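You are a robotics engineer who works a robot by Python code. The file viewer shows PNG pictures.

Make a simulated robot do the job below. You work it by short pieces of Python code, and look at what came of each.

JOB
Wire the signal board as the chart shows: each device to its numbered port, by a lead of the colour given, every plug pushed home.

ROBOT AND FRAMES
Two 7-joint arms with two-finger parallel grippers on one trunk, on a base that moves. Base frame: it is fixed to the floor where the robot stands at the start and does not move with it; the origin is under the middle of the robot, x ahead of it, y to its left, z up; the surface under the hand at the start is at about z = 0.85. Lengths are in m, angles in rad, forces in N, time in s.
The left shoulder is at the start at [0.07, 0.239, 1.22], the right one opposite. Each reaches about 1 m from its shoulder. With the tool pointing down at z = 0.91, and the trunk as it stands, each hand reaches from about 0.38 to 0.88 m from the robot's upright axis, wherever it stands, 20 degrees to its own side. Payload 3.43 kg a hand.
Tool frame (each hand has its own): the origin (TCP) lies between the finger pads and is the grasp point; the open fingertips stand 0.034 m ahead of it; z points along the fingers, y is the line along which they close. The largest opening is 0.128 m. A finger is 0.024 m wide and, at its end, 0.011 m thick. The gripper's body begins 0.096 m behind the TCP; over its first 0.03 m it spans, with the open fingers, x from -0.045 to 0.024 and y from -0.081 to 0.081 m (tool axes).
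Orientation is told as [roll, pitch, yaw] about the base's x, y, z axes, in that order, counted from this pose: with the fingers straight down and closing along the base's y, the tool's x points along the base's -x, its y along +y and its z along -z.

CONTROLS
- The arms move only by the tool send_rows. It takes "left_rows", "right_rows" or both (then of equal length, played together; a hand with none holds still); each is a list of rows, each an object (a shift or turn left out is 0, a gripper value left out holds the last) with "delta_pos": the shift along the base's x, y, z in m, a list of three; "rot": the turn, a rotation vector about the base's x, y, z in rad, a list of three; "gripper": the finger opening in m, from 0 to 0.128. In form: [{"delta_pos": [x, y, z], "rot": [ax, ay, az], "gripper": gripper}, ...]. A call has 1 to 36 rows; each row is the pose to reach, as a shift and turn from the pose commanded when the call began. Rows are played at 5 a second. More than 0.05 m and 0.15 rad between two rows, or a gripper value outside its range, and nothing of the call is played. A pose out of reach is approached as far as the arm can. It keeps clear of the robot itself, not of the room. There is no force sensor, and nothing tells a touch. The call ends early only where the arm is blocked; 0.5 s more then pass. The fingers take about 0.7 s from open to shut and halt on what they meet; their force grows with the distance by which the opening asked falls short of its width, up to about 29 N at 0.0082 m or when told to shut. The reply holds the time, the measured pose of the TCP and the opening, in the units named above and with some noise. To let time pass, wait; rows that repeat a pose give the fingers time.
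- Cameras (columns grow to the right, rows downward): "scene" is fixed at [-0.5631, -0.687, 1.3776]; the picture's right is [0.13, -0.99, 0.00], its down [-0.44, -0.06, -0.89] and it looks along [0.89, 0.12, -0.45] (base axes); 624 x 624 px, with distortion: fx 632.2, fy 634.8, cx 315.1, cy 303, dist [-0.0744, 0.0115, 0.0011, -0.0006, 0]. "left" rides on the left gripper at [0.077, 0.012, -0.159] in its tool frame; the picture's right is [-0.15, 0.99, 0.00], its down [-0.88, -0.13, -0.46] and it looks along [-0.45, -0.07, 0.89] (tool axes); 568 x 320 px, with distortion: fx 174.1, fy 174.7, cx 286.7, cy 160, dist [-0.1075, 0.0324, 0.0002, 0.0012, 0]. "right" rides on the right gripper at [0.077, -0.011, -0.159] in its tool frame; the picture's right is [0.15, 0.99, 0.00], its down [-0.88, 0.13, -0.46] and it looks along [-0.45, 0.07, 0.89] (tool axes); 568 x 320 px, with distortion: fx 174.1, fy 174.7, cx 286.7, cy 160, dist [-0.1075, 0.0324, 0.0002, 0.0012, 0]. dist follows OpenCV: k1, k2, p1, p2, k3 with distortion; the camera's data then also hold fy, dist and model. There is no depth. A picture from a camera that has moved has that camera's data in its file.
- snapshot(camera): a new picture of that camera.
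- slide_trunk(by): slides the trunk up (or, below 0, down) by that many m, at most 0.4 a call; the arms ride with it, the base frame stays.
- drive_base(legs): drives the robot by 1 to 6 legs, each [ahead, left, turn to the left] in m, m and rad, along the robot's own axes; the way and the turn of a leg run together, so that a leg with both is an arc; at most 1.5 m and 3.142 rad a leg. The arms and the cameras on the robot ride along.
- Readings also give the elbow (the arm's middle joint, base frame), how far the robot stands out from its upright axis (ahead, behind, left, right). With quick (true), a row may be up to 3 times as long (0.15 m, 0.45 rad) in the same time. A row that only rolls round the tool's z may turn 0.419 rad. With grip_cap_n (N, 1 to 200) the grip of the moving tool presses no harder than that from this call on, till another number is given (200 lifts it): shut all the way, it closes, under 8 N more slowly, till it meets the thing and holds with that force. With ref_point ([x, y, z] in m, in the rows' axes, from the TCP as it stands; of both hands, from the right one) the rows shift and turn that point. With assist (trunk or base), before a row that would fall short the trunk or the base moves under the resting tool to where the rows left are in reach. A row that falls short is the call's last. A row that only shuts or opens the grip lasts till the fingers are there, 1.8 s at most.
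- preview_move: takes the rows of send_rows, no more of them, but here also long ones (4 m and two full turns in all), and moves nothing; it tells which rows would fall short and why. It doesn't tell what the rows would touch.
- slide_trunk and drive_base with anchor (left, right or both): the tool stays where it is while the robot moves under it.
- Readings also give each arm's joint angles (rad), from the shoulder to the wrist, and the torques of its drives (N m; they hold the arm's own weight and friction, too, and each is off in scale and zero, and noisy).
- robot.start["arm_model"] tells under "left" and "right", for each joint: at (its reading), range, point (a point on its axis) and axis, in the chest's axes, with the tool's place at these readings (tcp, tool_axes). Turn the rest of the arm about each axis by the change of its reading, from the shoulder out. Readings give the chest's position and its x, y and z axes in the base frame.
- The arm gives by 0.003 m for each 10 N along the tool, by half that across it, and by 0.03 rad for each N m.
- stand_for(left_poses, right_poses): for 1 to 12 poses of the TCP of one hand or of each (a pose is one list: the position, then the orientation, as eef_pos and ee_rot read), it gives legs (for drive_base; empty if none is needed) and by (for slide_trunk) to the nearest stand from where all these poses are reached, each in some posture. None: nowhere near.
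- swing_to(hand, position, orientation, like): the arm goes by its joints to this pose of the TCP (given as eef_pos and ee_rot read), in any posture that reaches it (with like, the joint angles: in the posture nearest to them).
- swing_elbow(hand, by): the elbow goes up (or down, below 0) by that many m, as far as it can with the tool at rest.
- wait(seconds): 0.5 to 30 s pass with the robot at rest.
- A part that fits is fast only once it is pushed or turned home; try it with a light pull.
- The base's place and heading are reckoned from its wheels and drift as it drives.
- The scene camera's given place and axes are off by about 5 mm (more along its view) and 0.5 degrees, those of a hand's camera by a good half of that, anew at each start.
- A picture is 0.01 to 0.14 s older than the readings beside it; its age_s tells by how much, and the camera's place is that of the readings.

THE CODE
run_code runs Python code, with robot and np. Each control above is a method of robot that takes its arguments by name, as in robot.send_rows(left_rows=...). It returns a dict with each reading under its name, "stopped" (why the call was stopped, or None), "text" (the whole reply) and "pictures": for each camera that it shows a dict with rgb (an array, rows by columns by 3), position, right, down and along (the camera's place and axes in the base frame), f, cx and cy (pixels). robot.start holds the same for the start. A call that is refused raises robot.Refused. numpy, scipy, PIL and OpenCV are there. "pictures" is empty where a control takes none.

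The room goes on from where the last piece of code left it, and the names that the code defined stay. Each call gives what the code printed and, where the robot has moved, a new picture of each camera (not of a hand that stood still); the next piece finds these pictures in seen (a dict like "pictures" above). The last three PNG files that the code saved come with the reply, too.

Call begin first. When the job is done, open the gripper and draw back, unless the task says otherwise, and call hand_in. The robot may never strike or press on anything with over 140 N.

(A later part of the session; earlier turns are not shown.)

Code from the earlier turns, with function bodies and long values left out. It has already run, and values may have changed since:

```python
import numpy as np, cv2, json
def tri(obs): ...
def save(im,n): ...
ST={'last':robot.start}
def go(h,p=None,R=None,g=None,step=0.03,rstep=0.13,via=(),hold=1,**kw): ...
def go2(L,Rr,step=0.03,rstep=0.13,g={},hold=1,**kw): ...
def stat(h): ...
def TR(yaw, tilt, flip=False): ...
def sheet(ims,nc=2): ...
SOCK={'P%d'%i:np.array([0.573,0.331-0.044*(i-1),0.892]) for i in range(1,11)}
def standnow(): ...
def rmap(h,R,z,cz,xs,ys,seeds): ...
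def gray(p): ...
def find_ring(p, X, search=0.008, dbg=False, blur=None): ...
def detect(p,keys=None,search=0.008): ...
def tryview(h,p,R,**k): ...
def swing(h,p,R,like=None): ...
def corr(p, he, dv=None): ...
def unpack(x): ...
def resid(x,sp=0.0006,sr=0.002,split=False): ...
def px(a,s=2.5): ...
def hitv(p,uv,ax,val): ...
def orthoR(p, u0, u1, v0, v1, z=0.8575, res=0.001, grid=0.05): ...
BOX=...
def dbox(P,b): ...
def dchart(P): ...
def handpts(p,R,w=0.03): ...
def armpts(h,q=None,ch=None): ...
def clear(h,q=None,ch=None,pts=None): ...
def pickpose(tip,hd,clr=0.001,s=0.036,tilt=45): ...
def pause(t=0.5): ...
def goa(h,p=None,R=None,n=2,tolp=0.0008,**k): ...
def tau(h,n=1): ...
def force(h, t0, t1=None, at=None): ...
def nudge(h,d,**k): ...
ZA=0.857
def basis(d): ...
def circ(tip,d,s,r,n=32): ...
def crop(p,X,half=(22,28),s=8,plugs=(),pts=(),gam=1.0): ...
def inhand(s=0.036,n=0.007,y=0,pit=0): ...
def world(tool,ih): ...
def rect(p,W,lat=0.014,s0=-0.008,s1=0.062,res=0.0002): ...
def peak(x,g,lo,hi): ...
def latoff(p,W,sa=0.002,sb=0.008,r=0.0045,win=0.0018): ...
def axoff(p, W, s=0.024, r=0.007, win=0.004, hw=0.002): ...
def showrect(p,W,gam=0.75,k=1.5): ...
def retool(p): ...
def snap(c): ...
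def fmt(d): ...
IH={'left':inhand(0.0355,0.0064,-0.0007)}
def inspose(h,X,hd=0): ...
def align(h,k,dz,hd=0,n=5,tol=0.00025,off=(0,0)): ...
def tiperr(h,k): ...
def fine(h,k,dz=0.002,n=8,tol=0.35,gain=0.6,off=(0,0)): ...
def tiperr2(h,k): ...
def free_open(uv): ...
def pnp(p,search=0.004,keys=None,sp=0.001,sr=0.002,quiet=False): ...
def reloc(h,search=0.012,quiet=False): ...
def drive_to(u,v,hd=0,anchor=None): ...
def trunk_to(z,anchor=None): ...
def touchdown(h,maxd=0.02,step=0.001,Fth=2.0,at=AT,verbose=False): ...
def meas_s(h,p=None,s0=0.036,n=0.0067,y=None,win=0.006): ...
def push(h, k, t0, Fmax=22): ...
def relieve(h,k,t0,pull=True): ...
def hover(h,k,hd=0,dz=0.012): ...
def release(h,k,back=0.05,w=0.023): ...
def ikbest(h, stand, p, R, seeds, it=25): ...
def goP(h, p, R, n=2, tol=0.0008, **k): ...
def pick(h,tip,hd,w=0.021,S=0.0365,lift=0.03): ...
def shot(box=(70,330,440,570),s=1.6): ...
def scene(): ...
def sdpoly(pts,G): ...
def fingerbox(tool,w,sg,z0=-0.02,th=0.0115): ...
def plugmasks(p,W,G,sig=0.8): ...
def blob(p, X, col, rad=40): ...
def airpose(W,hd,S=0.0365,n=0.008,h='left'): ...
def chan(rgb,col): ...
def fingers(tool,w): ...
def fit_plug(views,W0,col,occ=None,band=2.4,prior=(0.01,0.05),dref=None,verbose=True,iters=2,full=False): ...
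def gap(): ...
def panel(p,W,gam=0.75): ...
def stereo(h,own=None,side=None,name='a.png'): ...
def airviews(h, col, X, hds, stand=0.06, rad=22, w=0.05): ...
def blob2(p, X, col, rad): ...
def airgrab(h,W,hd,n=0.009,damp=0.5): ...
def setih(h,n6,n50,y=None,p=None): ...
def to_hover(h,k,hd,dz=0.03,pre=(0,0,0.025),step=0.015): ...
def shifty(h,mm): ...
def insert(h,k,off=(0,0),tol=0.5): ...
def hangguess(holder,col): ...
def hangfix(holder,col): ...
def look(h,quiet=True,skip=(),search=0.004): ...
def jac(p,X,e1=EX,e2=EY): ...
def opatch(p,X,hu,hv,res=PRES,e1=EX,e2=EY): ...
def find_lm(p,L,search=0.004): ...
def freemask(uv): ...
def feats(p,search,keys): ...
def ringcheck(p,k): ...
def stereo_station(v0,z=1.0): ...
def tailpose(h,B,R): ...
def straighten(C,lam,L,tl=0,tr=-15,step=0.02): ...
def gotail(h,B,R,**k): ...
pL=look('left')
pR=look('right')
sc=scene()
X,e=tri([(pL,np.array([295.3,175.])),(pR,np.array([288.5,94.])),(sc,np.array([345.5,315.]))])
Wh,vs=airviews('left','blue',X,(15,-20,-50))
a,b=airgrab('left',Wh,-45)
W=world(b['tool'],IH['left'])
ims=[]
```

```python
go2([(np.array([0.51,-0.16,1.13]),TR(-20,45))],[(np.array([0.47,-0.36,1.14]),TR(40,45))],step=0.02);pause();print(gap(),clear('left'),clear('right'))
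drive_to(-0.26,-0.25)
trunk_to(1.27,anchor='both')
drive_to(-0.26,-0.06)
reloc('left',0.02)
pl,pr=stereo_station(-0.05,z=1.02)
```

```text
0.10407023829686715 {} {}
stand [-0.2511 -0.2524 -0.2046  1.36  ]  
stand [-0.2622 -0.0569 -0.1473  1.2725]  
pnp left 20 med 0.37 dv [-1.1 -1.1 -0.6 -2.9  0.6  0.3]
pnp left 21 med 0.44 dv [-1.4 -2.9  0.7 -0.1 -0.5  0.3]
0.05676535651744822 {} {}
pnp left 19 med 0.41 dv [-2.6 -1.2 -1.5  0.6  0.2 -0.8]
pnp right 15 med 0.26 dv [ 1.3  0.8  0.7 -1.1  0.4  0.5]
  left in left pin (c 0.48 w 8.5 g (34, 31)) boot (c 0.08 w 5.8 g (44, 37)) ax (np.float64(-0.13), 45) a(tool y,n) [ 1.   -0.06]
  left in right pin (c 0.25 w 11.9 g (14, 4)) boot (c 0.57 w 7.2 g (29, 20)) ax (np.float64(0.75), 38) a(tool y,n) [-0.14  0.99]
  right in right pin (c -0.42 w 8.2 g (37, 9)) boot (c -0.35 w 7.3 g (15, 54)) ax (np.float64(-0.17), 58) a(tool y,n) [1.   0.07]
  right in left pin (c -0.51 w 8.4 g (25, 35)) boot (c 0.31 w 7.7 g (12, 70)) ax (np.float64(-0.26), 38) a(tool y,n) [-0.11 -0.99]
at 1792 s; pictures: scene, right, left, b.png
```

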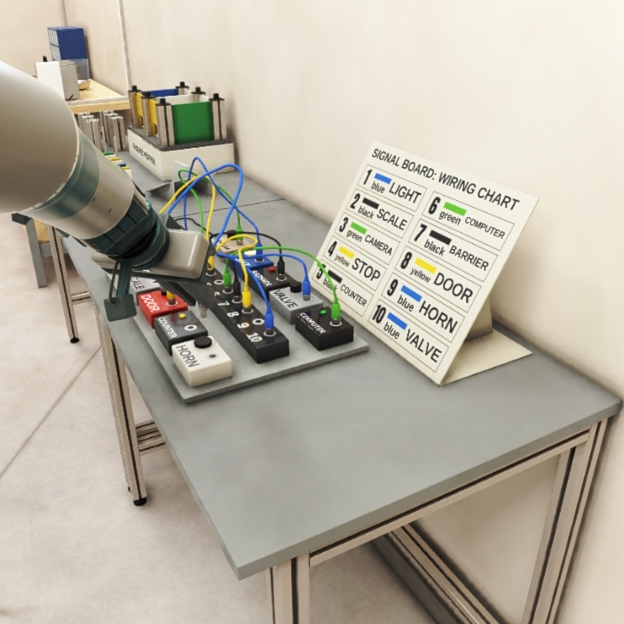

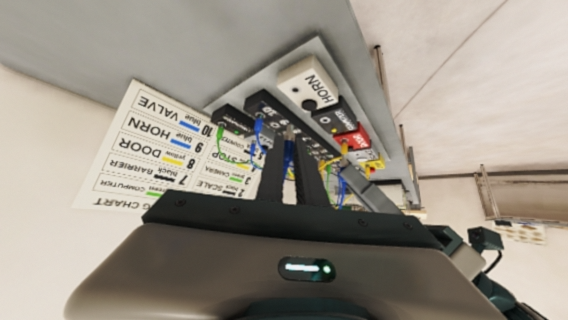

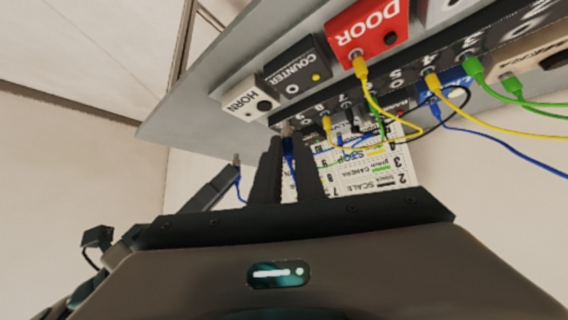

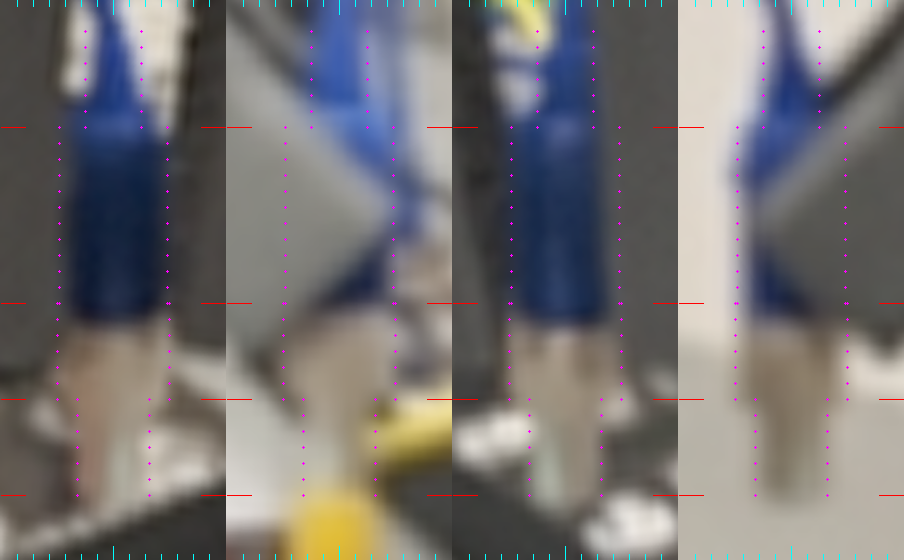

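```python
setih('left',9.5,9.5,-0.4,pl);setih('right',7.45,6.85,-0.3,pr)
go2([(np.array([0.46,-0.02,1.02]),TR(0,45))],[(np.array([0.43,-0.25,1.05]),TR(30,45))],step=0.015);pause()
print(gap(),clear('left'),clear('right'))
p,W,lo=to_hover('left','P9',0,dz=0.025,pre=(-0.04,0,0.015))
print(ringcheck(p,'P9'))
save(np.hstack([crop(p,SOCK['P9']+[0,0,0.012],(40,40),6,[W],[SOCK['P9']]),panel(p,W)[:480]]),'a.png')
```

```text
left s 0.0373 n 0.0095 pit 0.000 g 45
right s 0.0377 n 0.0070 pit 0.014 g 57
0.09359798832694474 {} {}
gap 0.113 {'board': 0.096}
  hover P9 n 11 [-1.6 -0.7 11.8] d [-0.0027 -0.0009 -1.    ] (c -0.01 w 8.9 g (32, 17)) (np.float64(0.24), 31)
  ring P9 px [-0.   -0.08] mm [-0.18  0.02] sc 0.96 rms 11.5 con 146
[-0.1804  0.0183]
at 1800 s; pictures: scene, right, left, a.png
```

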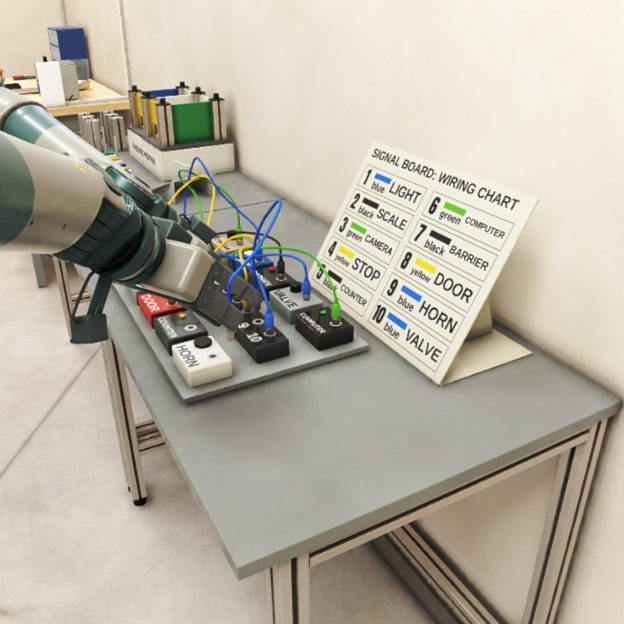

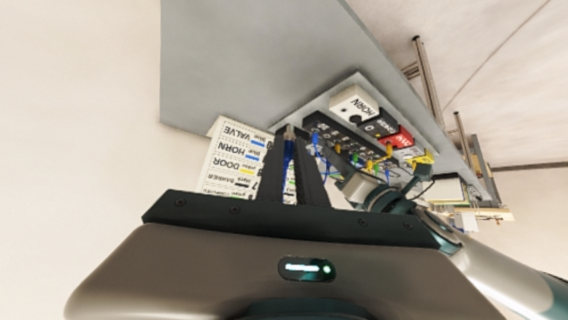

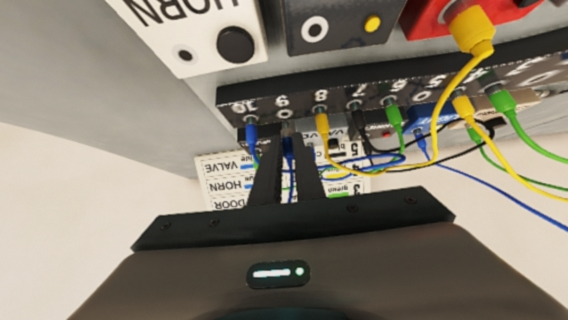

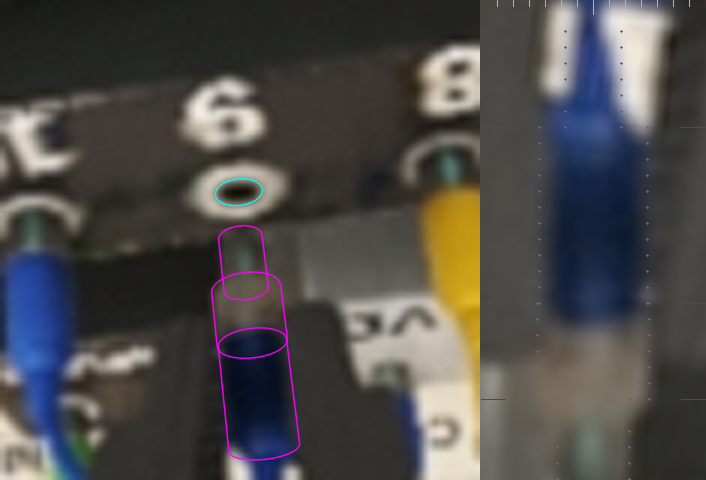

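```python
res=insert('left','P9')
if res=='home':
    p,Wp=release('left','P9',back=0.06,w=0.021)
    save(crop(p,SOCK['P9']+[0,0,0.012],(50,40),6,[Wp]),'a.png')
```

```text
fine [-1.63 -0.66  9.81]
  fine [ 0.33 -0.77  0.08]
  fine [ 0.22  0.14 -0.22]
  push P9 home 0.6,-0.5,0.6 F1 | -0.0,-0.4,-0.7 F1 | -0.6,-0.4,-2.0 F1 | -0.2,-0.5,-2.8 F1 | -0.2,-0.5,-4.5 F4 | -0.2,-0.5,-7.0 F5 | -0.1,-0.5,-8.2 F8 | -0.2,-0.5,-12.0 F7 | -0.1,-0.5,-13.0 F11 | -0.1,-0.5,-13.1 F17 slip 0.17 0.55
  pull [ 1.3 -1.3  4.6] [ -0.16  -0.47 -12.98] 0.55
insert P9 home
seated P9 (np.float64(0.25), 35) 15
at 1824 s; pictures: scene, left, a.png
```

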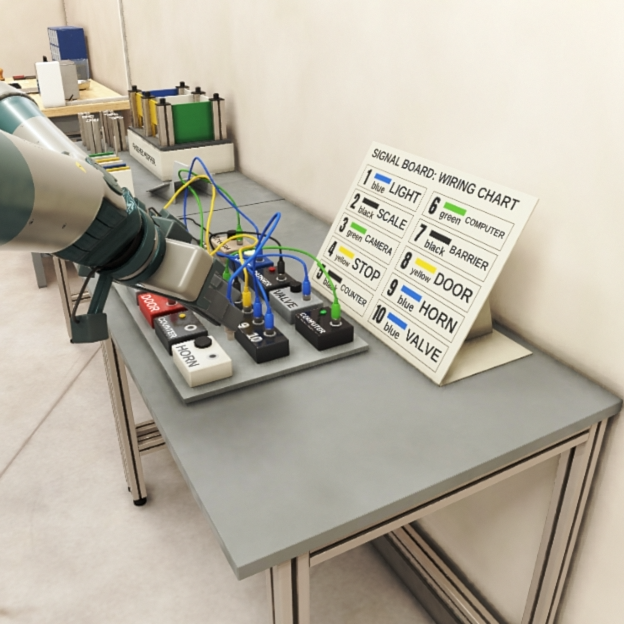

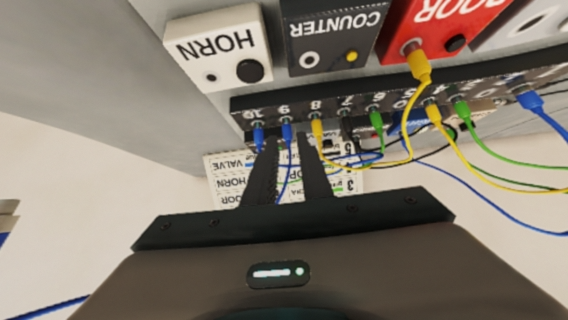

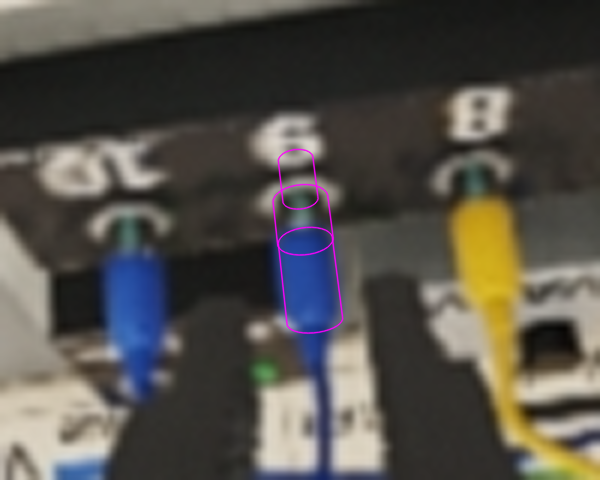

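```python
go('left',[0.32,0.20,1.12],TR(-20,35),via=[(np.array([0.39,0.0,1.07]),TR(0,45))],step=0.025);pause();print(gap(),clear('left'))
p,W,lo=to_hover('right','HORN',20,dz=0.03)
print(ringcheck(p,'HORN'))
save(np.hstack([crop(p,SOCK['HORN']+[0,0,0.012],(40,40),6,[W],[SOCK['HORN']]),panel(p,W)[:480]]),'a.png')
```

```text
0.33317767662808784 {}
gap 0.222 {}
  hover HORN n 7 [-1.1 -0.5 11.4] d [-0.0075 -0.0033 -1.    ] (c 0.00 w 9.1 g (62, 43)) (np.float64(-0.09), 45)
  ring HORN px [-0.23 -0.05] mm [ 0.07 -0.31] sc 0.98 rms 4.4 con 155
[ 0.0673 -0.3077]
at 1835 s; pictures: scene, right, left, a.png
```

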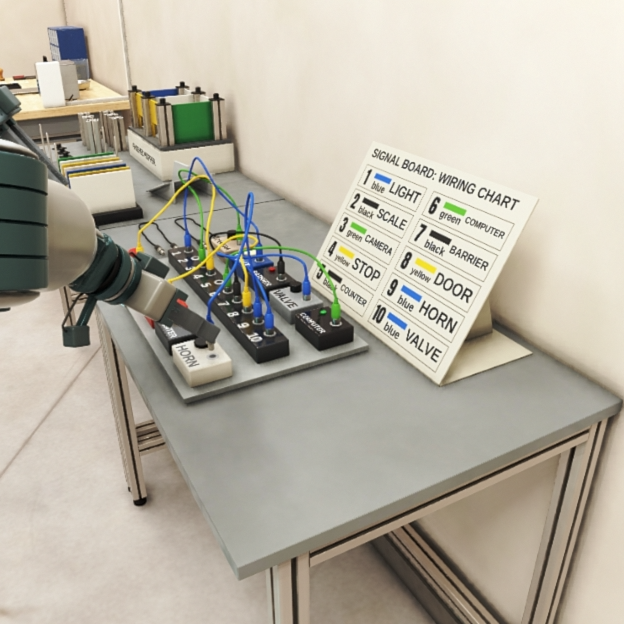

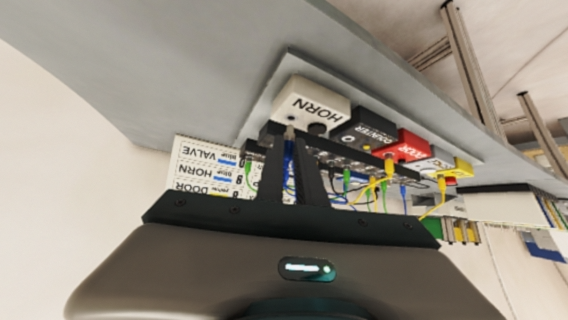

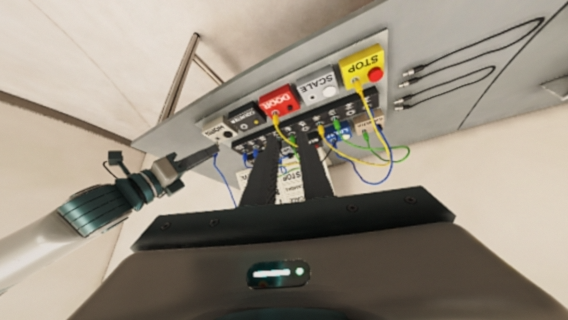

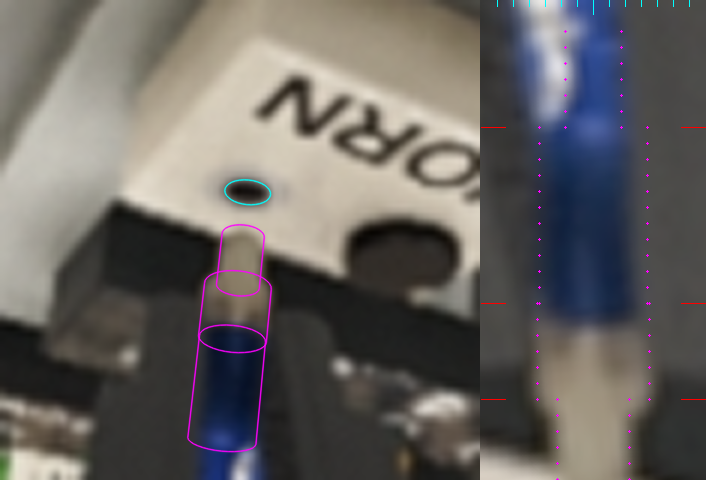

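```python
res=insert('right','HORN',off=(0,-0.2))
a=snap('right')
if res=='home':
    p,Wp=release('right','HORN',back=0.06,w=0.019)
    save(np.hstack([crop(a,SOCK['HORN']+[0,0,0.012],(45,40),5,[Wp]),crop(p,SOCK['HORN']+[0,0,0.012],(45,40),5,[Wp])]),'a.png')
```

```text
fine [-1.11 -0.31  9.37]
  fine [-0.5   0.09  0.84]
  fine [0.22 0.15 0.6 ]
  push HORN home 0.3,-0.8,1.4 F1 | -0.3,0.1,-0.5 F-0 | -0.3,-0.9,-1.5 F1 | -0.2,-0.4,-3.1 F1 | -0.3,-0.5,-4.6 F3 | -0.2,-0.4,-6.7 F5 | -0.1,-0.4,-8.1 F9 | 0.0,-0.3,-11.9 F8 | -0.3,-0.5,-12.7 F13 | -0.6,-0.7,-12.6 F19 slip -0.08 -0.14
  pull [-1.9 -0.6  7.3] [ -0.03  -0.3  -12.87] -0.07
insert HORN home
seated HORN (np.float64(0.26), 49) 7
at 1859 s; pictures: scene, right, a.png
```

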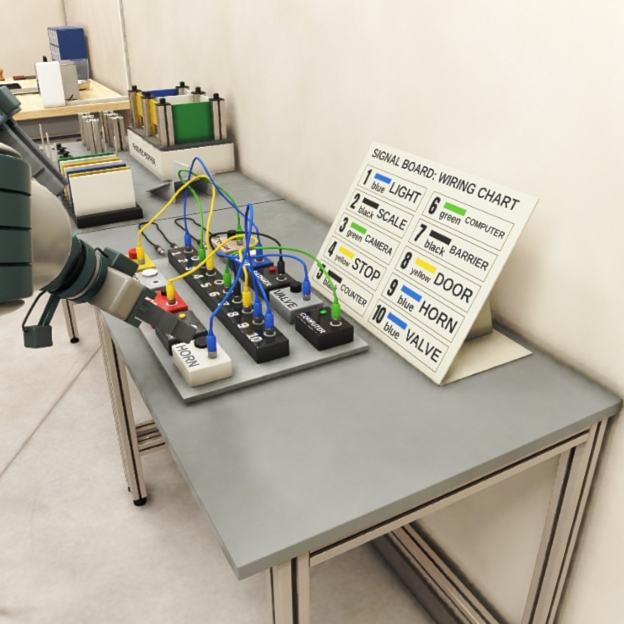

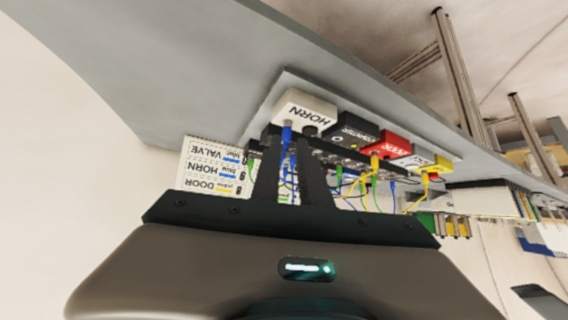

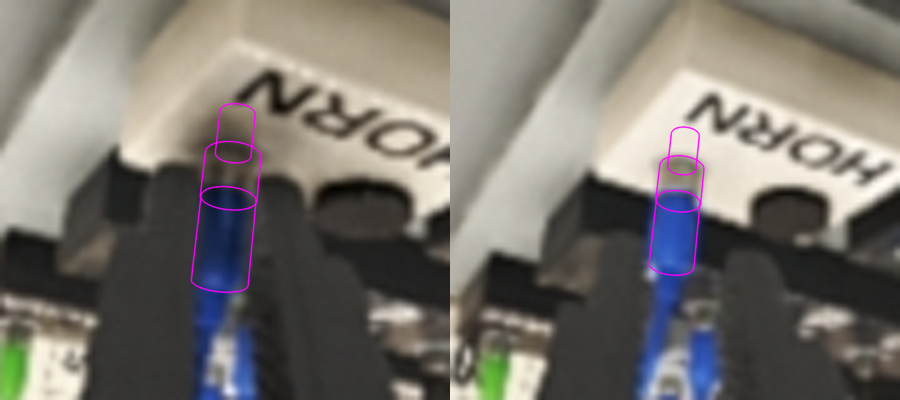

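```python
go2([(np.array([0.30,0.18,1.15]),TR(-10,25)),(np.array([0.27,0.17,1.19]),TR(0,15))],[(np.array([0.34,-0.16,1.07]),TR(20,30)),(np.array([0.27,-0.27,1.19]),TR(30,0))],step=0.025);pause()
print(gap(),clear('left'),clear('right'))
trunk_to(1.30)
drive_to(-0.26,0.17); drive_to(-0.14,0.17)
stat('left');stat('right')
print(gap(),clear('left'),clear('right'))
reloc('right',0.014);reloc('right',0.005)
p=look('left',False)
save(orthoR(p,0.42,0.80,0.25,0.75,res=0.0006),'a.png')
```

```text
0.25530704016247247 {} {}
stand [-0.2561  0.1675 -0.5421  1.2963]  
stand [-0.1492  0.1679 -0.4275  1.2954]  
left p [0.3894 0.3939 1.2096] z [ 0.259   0.0016 -0.9659] x [-0.9659  0.0053 -0.259 ] w 0.0214 err [0. 0. 0.] [0. 0. 0.] q [2.07, 0.857, -1.77, 2.166, -1.457, 1.47, -1.85] elb [0.1988 0.7068 1.4397]
right p [ 0.3879 -0.0456  1.2117] z [-0.0019  0.0012 -1.    ] x [-0.8666 -0.4991  0.001 ] w 0.0185 err [0. 0. 0.] [0. 0. 0.] q [2.138, 0.728, -1.913, 1.955, 1.976, -1.47, 0.604] elb [ 0.2128 -0.34    1.4717]
0.25457100921882775 {} {}
pnp right 8 med 0.71 dv [-0.6 -0.3  3.8  1.1  6.2  0.2]
pnp right 8 med 0.71 dv [-0.7 -0.3 -0.  -0.   0.   0.2]
pnp left 5 med 0.43 dv [-1.1 -0.5 -0.1  0.3 -0.3  0.6]
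at 1870 s; pictures: scene, right, left, a.png
```

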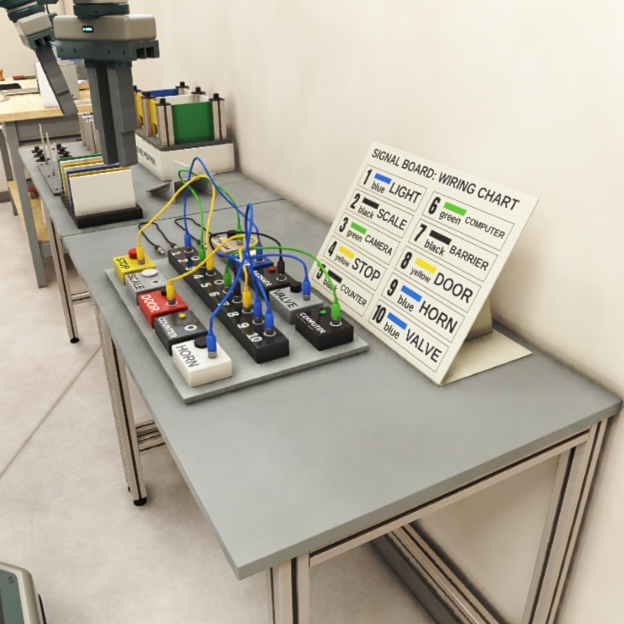

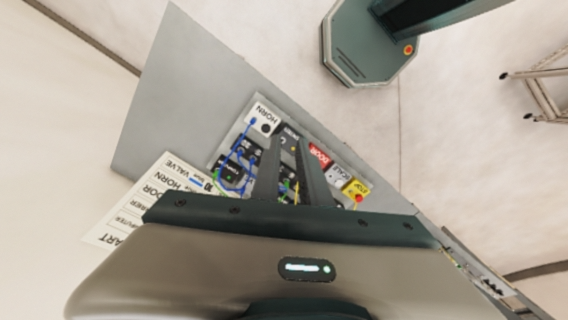

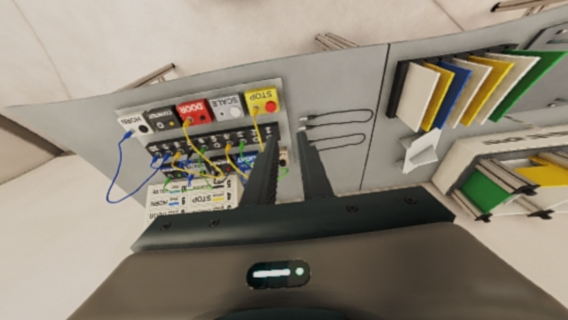

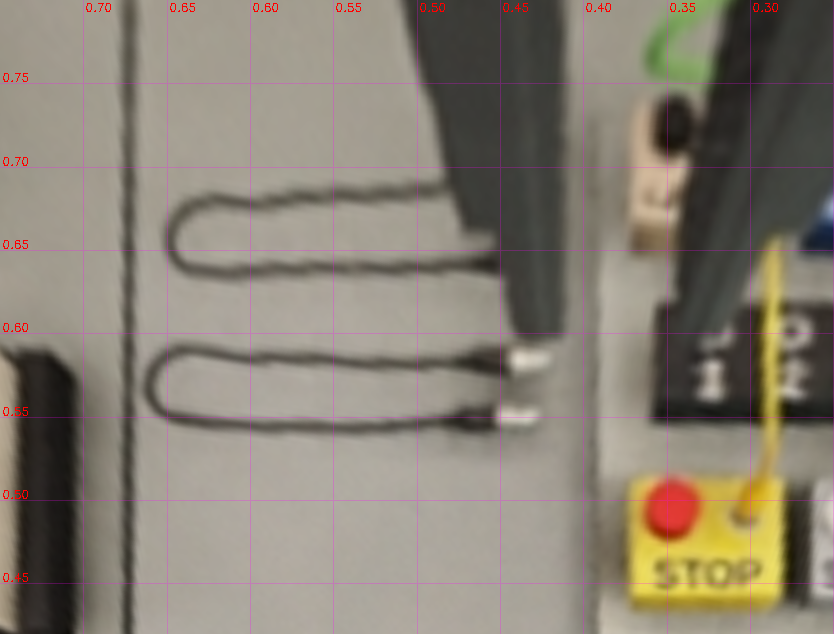

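```python
go('left',[0.50,0.50,1.12],TR(-90,30,True),g=0.022,via=[(np.array([0.44,0.46,1.19]),TR(70,0))]);pause();print(clear('left'))
go('left',[0.55,0.535,0.94],TR(-90,45,True),step=0.02);pause()
stat('left');print(gap(),clear('left'))
p=look('left',False)
save(orthoR(p,0.50,0.64,0.38,0.52,res=0.0002,grid=0.01),'a.png')
```

```text
{}
left p [0.5504 0.5347 0.9387] z [-0.0014 -0.7082 -0.706 ] x [-0.0004 -0.706   0.7082] w 0.0214 err [ 0.4 -0.3 -1.3] [-0.002  0.001 -0.001] q [1.326, 0.84, -1.669, 0.953, -0.712, 1.258, -1.726] elb [0.2279 0.7048 1.215 ]
0.5194248098210232 {'rack': 0.053}
pnp left 11 med 0.31 dv [-0.7 -0.  -1.7 -0.1 -2.1 -0.7]
at 1877 s; pictures: scene, left, a.png
```

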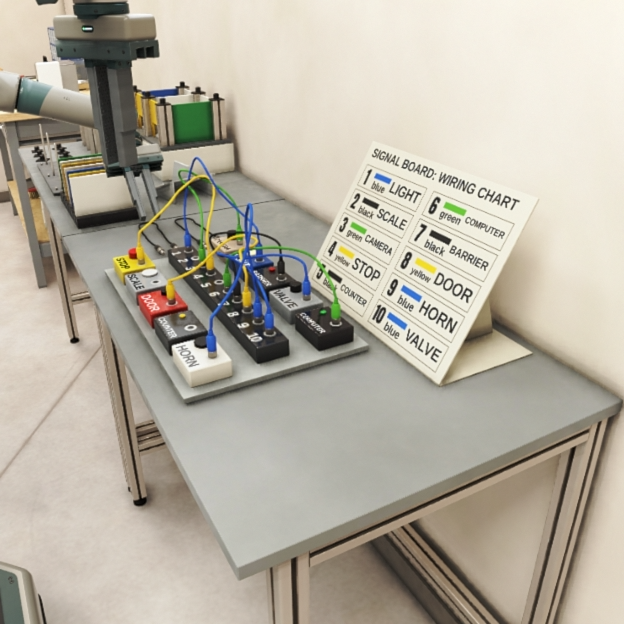

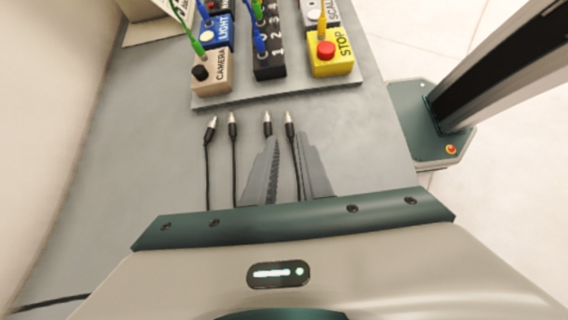

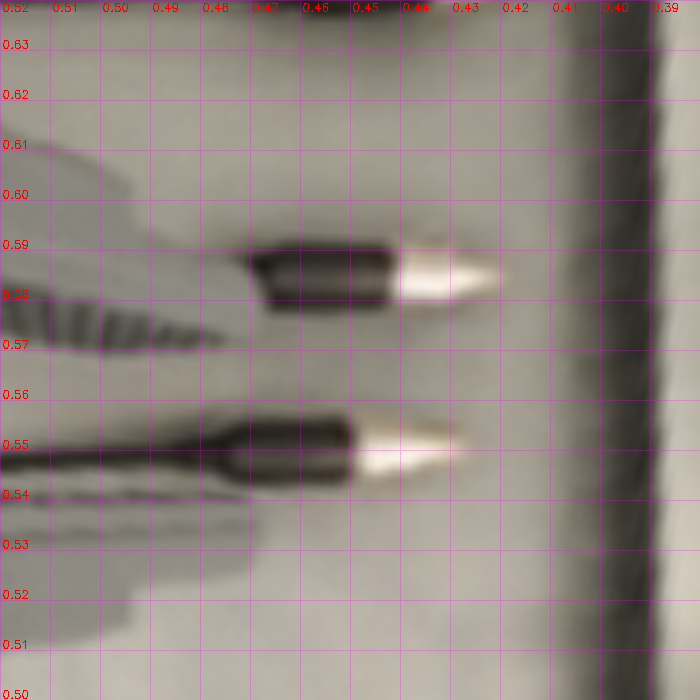

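```python
tip=(0.5505,0.4285);hd=-88.3
p_,R_=pickpose(tip,hd,clr=0.03,s=0.0365);goP('left',p_,R_,g=0.022,step=0.015)
p=look('left',False);print(clear('left'))
P,r=armpts('left');print('lowered',np.min(dbox(P-[0,0,0.03],BOX['rack'])-r),BOX['rack'])
W=(np.array([tip[0],tip[1],ZA]),np.array([np.cos(np.radians(hd)),np.sin(np.radians(hd)),0]))
print(fmt(latoff(p,W)),axoff(p,W))
save(np.hstack([crop(p,W[0]-0.03*W[1],(40,40),6,[W]),panel(p,W)[:480]]),'a.png')
```

```text
pnp left 13 med 0.50 dv [ 0.1  0.8 -0.2 -0.1 -1.4 -1.7]
{'table': 0.098, 'rack': 0.063}
lowered 0.037898191045111065 ([0.4, 0.71, 0.85], [0.575, 1.0, 0.975])
(c 0.64 w 3.4 g (21, 45)) (np.float64(-0.71), 114)
at 1882 s; pictures: scene, left, a.png
```

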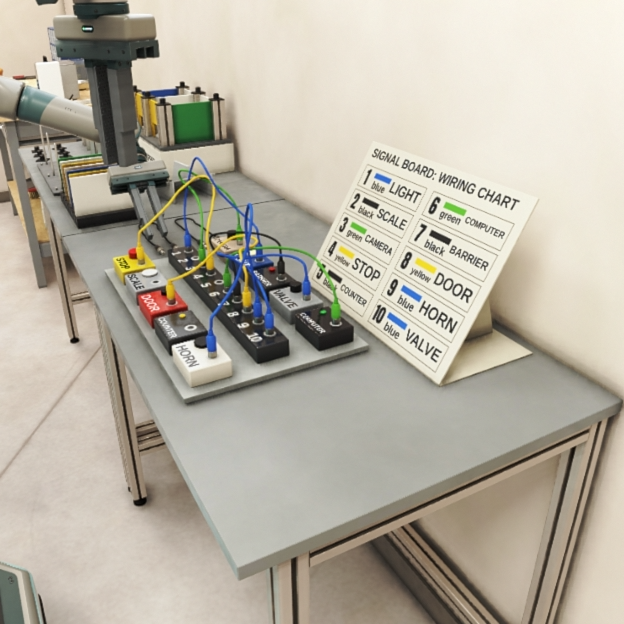

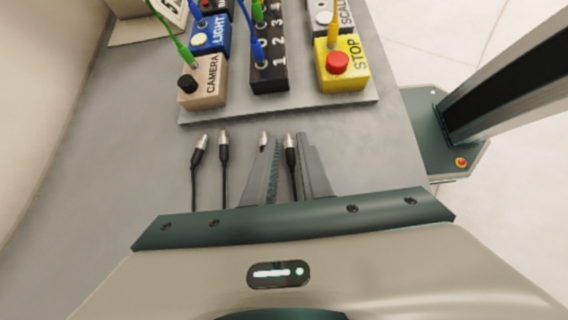

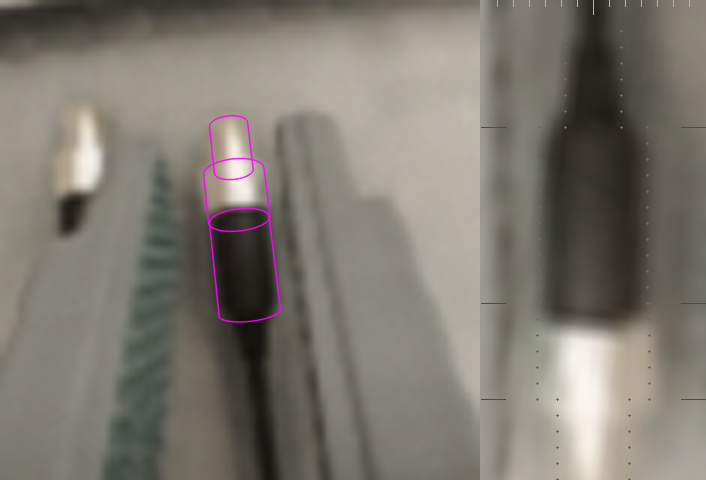

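```python
b,c=pick('left',tip,hd,w=0.021)
W=world(c['tool'],IH['left'])
save(np.hstack([crop(c,W[0]-0.03*W[1],(40,40),6,[W]),panel(c,W)[:480]]),'b.png')
ims=[]
go('left',[0.545,0.49,1.05],TR(-88,40,True),step=0.02);shot((60,60,300,300),2)
go('left',[0.54,0.48,1.20],TR(-88,25,True),step=0.02);shot((60,60,300,300),2)
save(sheet(ims),'a.png');stat('left')
```

```text
before: z 0.8541 s 0.0374 g 103 [ 0.1  0.  -0.6]
  touch z 0.8499 [-0.7  0.4 -2.9]
  picked width 0.0125 0.0124 s [ 0.0382 87.    ] [ 0.0381 90.    ]
left p [0.5398 0.4786 1.2004] z [ 0.0161 -0.4238 -0.9056] x [ 0.0321 -0.905   0.4241] w 0.0124 err [-0.2 -1.4  0.4] [-0.002 -0.001  0.001] q [1.913, 0.841, -1.819, 1.349, -0.976, 1.408, -1.066] elb [0.2189 0.7086 1.3895]
at 1903 s; pictures: scene, left, b.png, a.png
```

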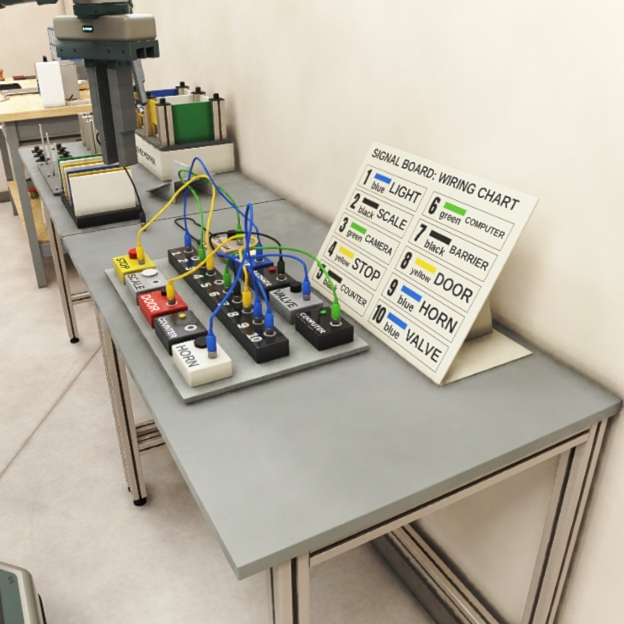

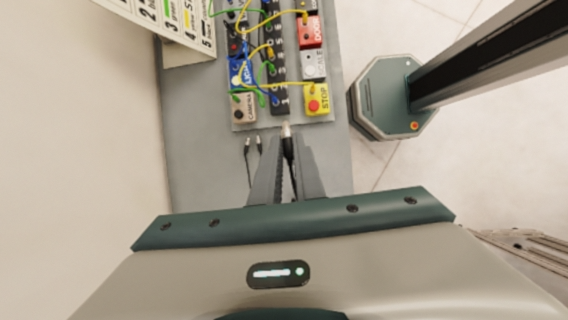

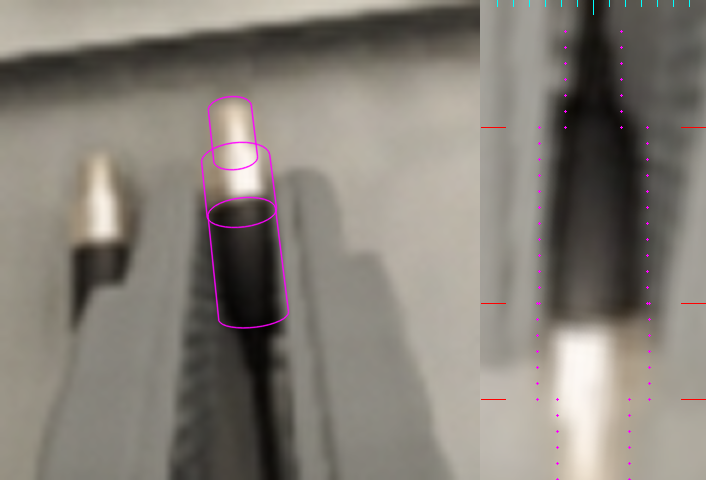

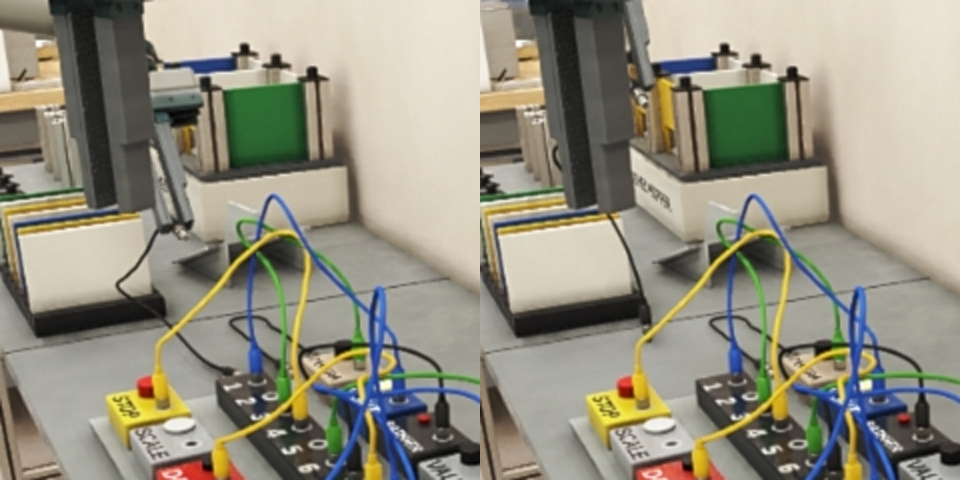

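```python
go('left',[0.52,0.48,1.38],TR(-90,0,True),step=0.015);pause()
go('right',[0.36,-0.16,1.21],TR(30,0))
drive_to(-0.28,0.33,anchor='left')
go('left',[0.22,0.27,1.40],TR(0,15),via=[(np.array([0.33,0.46,1.40]),TR(45,0))],step=0.015,rstep=0.1);pause()
drive_to(-0.42,0.33,anchor='left')
go('right',[0.2,0.05,1.15],TR(30,30),g=0.05);pause(3)
stat('left');stat('right');print(gap())
ST['nopnp']=True
X=hangfix('left','black');print(X)
pR=look('right');pL=look('left')
save(np.hstack([crop(pR,X,(40,40),6,pts=[X]),crop(pL,X,(40,40),6,pts=[X])]),'a.png')
```

```text
stand [-0.2351  0.2746 -0.2696  1.2951]  ['cut short: leg 1']
stand [-0.4208  0.3289 -0.2696  1.2966]  
left p [0.2196 0.2672 1.3989] z [ 0.2581  0.0036 -0.9661] x [-0.9661  0.0016 -0.258 ] w 0.0125 err [0.1 0.  0. ] [0. 0. 0.] q [2.185, 0.059, -1.627, 1.192, -1.234, 1.667, -2.0] elb [0.0036 0.5604 1.5441]
right p [0.1985 0.0488 1.1508] z [ 0.4304  0.2535 -0.8663] x [-0.75   -0.4337 -0.4995] w 0.0506 err [-1.5 -1.2  0.8] [0.003 0.002 0.003] q [1.963, 1.047, -1.901, 2.056, 1.494, -1.026, 0.522] elb [-0.1257 -0.2667  1.3783]
0.18046923263168774
[0.2941 0.2596 1.0229]
at 1932 s; pictures: scene, right, left, a.png
```

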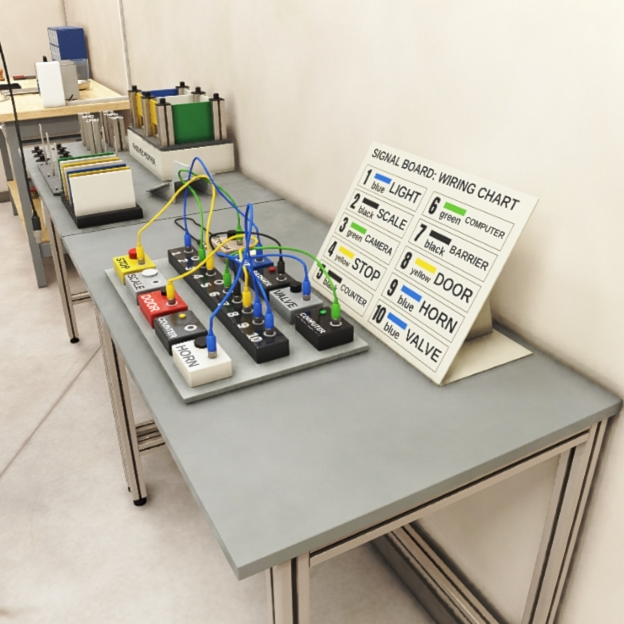

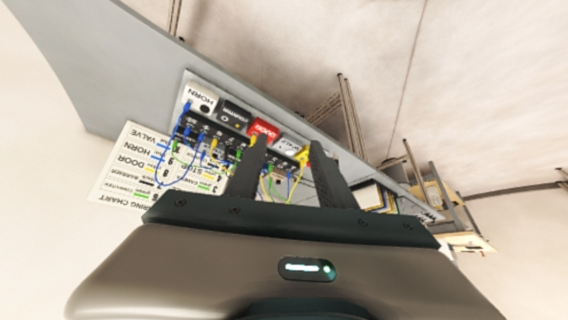

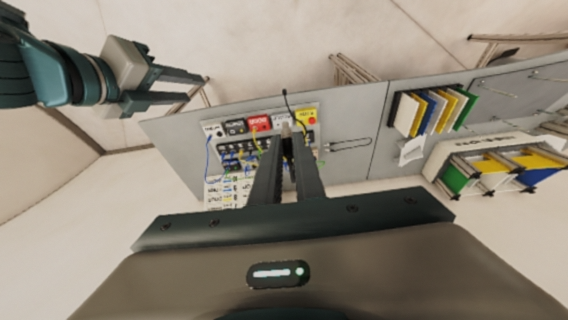

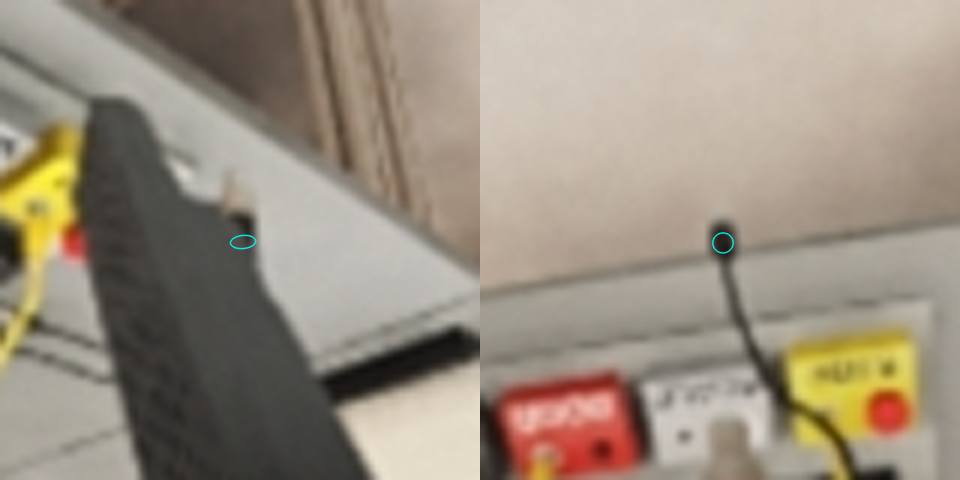

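```python
Wh,vs=airviews('right','black',X,(10,45,80));print(Wh,gap(),clear('right'))
save(np.hstack([crop(v,Wh[0]-0.03*Wh[1],(25,32),7,[Wh]) for v in vs]),'a.png')
```

```text
tri [0.2943 0.2614 1.0234] [[-0.0, -0.5], [-0.1, 0.5]] 0
  tri [0.2959 0.2621 1.0224] [[0.2, -0.7], [-0.5, 0.2], [0.1, 0.5]] 0
  fit tip [0.2941 0.2622 0.9873] d [-0.0395  0.0023 -0.9992] rms 14.3
(array([0.2941, 0.2622, 0.9873]), array([-0.0395,  0.0023, -0.9992])) 0.2550764027882855 {}
at 1942 s; pictures: scene, right, a.png
```

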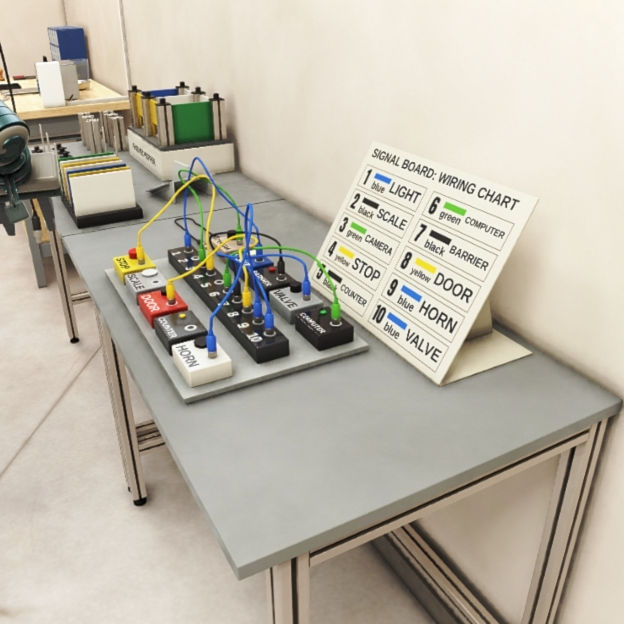

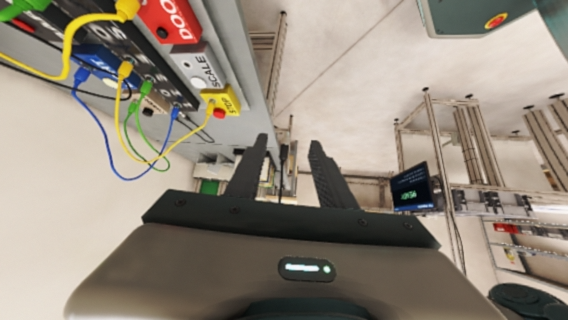

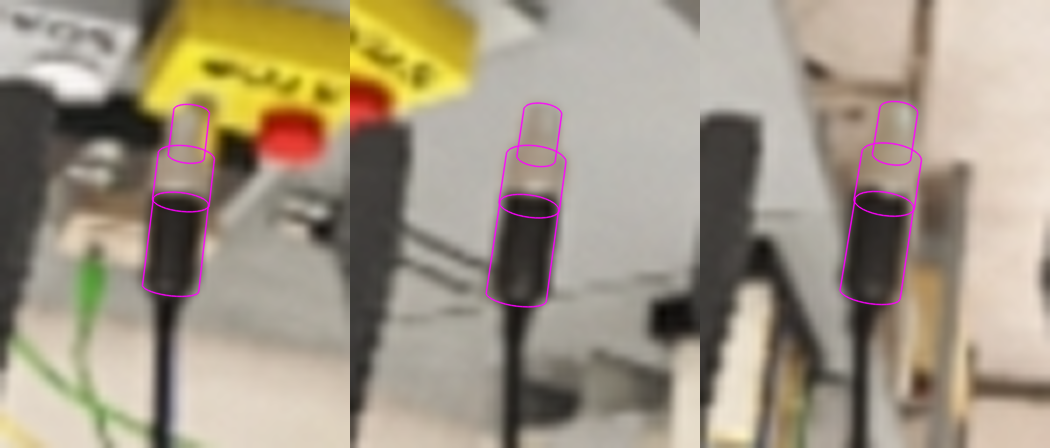

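```python
a,b=airgrab('right',Wh,75)
W=world(b['tool'],IH['right'])
save(np.hstack([crop(b,W[0]-0.03*W[1],(40,40),6,[W]),panel(b,W)[:480]]),'b.png')
ST['nopnp']=False
```

```text
before s 0.0379 g 72
  width 0.0128 s 0.0371 g 53
at 1953 s; pictures: scene, right, b.png
```

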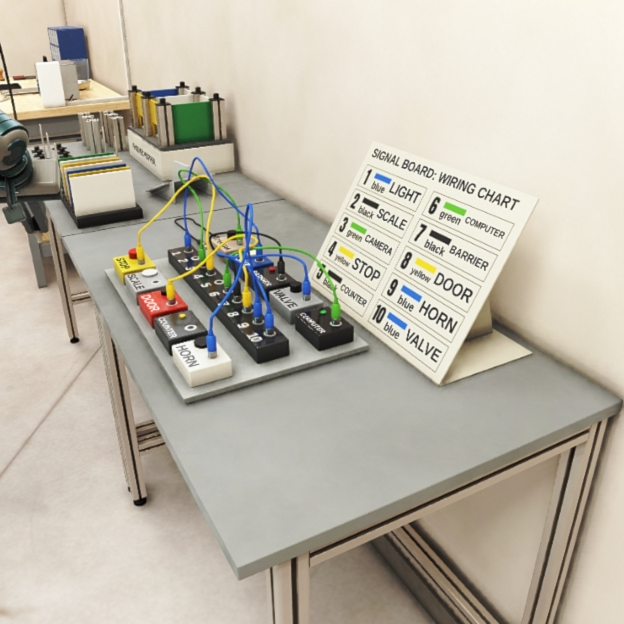

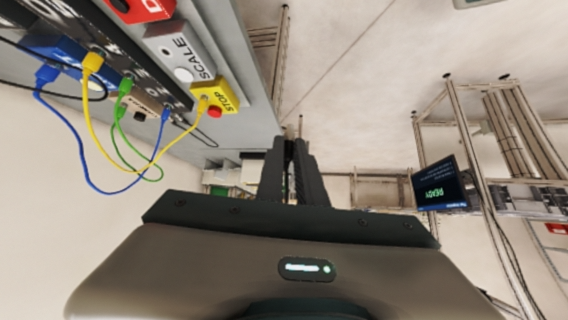

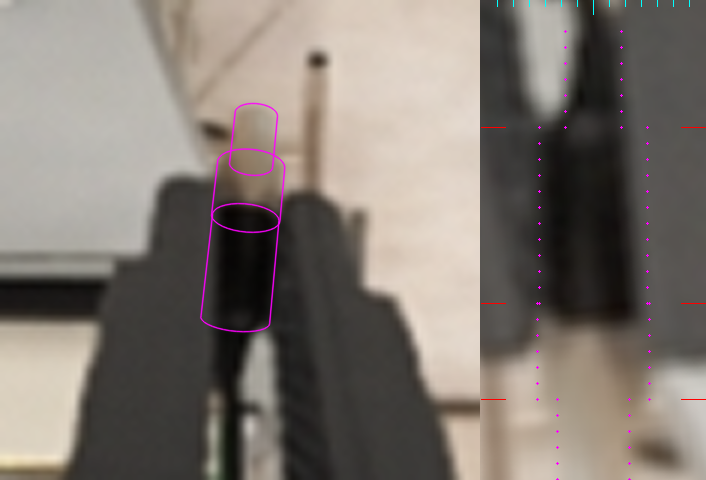

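```python
ims=[]
gotail('right',[0.32,0.23,1.09],TR(15,45),step=0.015,rstep=0.1);pause();print(gap());ims.append(snap('left'))
RR=TR(15,45)
go2([(np.array([0.20,0.36,1.29]),TR(-15,35))],[(tailpose('right',[0.35,0.18,1.12],RR),RR)],step=0.015);pause();print(gap());ims.append(snap('left'))
RR=TR(30,45)
go2([(np.array([0.27,0.36,1.13]),TR(-25,45))],[(tailpose('right',[0.35,0.17,1.13],RR),RR)],step=0.015);pause();print(gap())
save(sheet(ims),'a.png')
```

```text
0.16456564000477614
0.12592407791761762
0.0967436850397552
at 1964 s; pictures: scene, right, left, a.png
```

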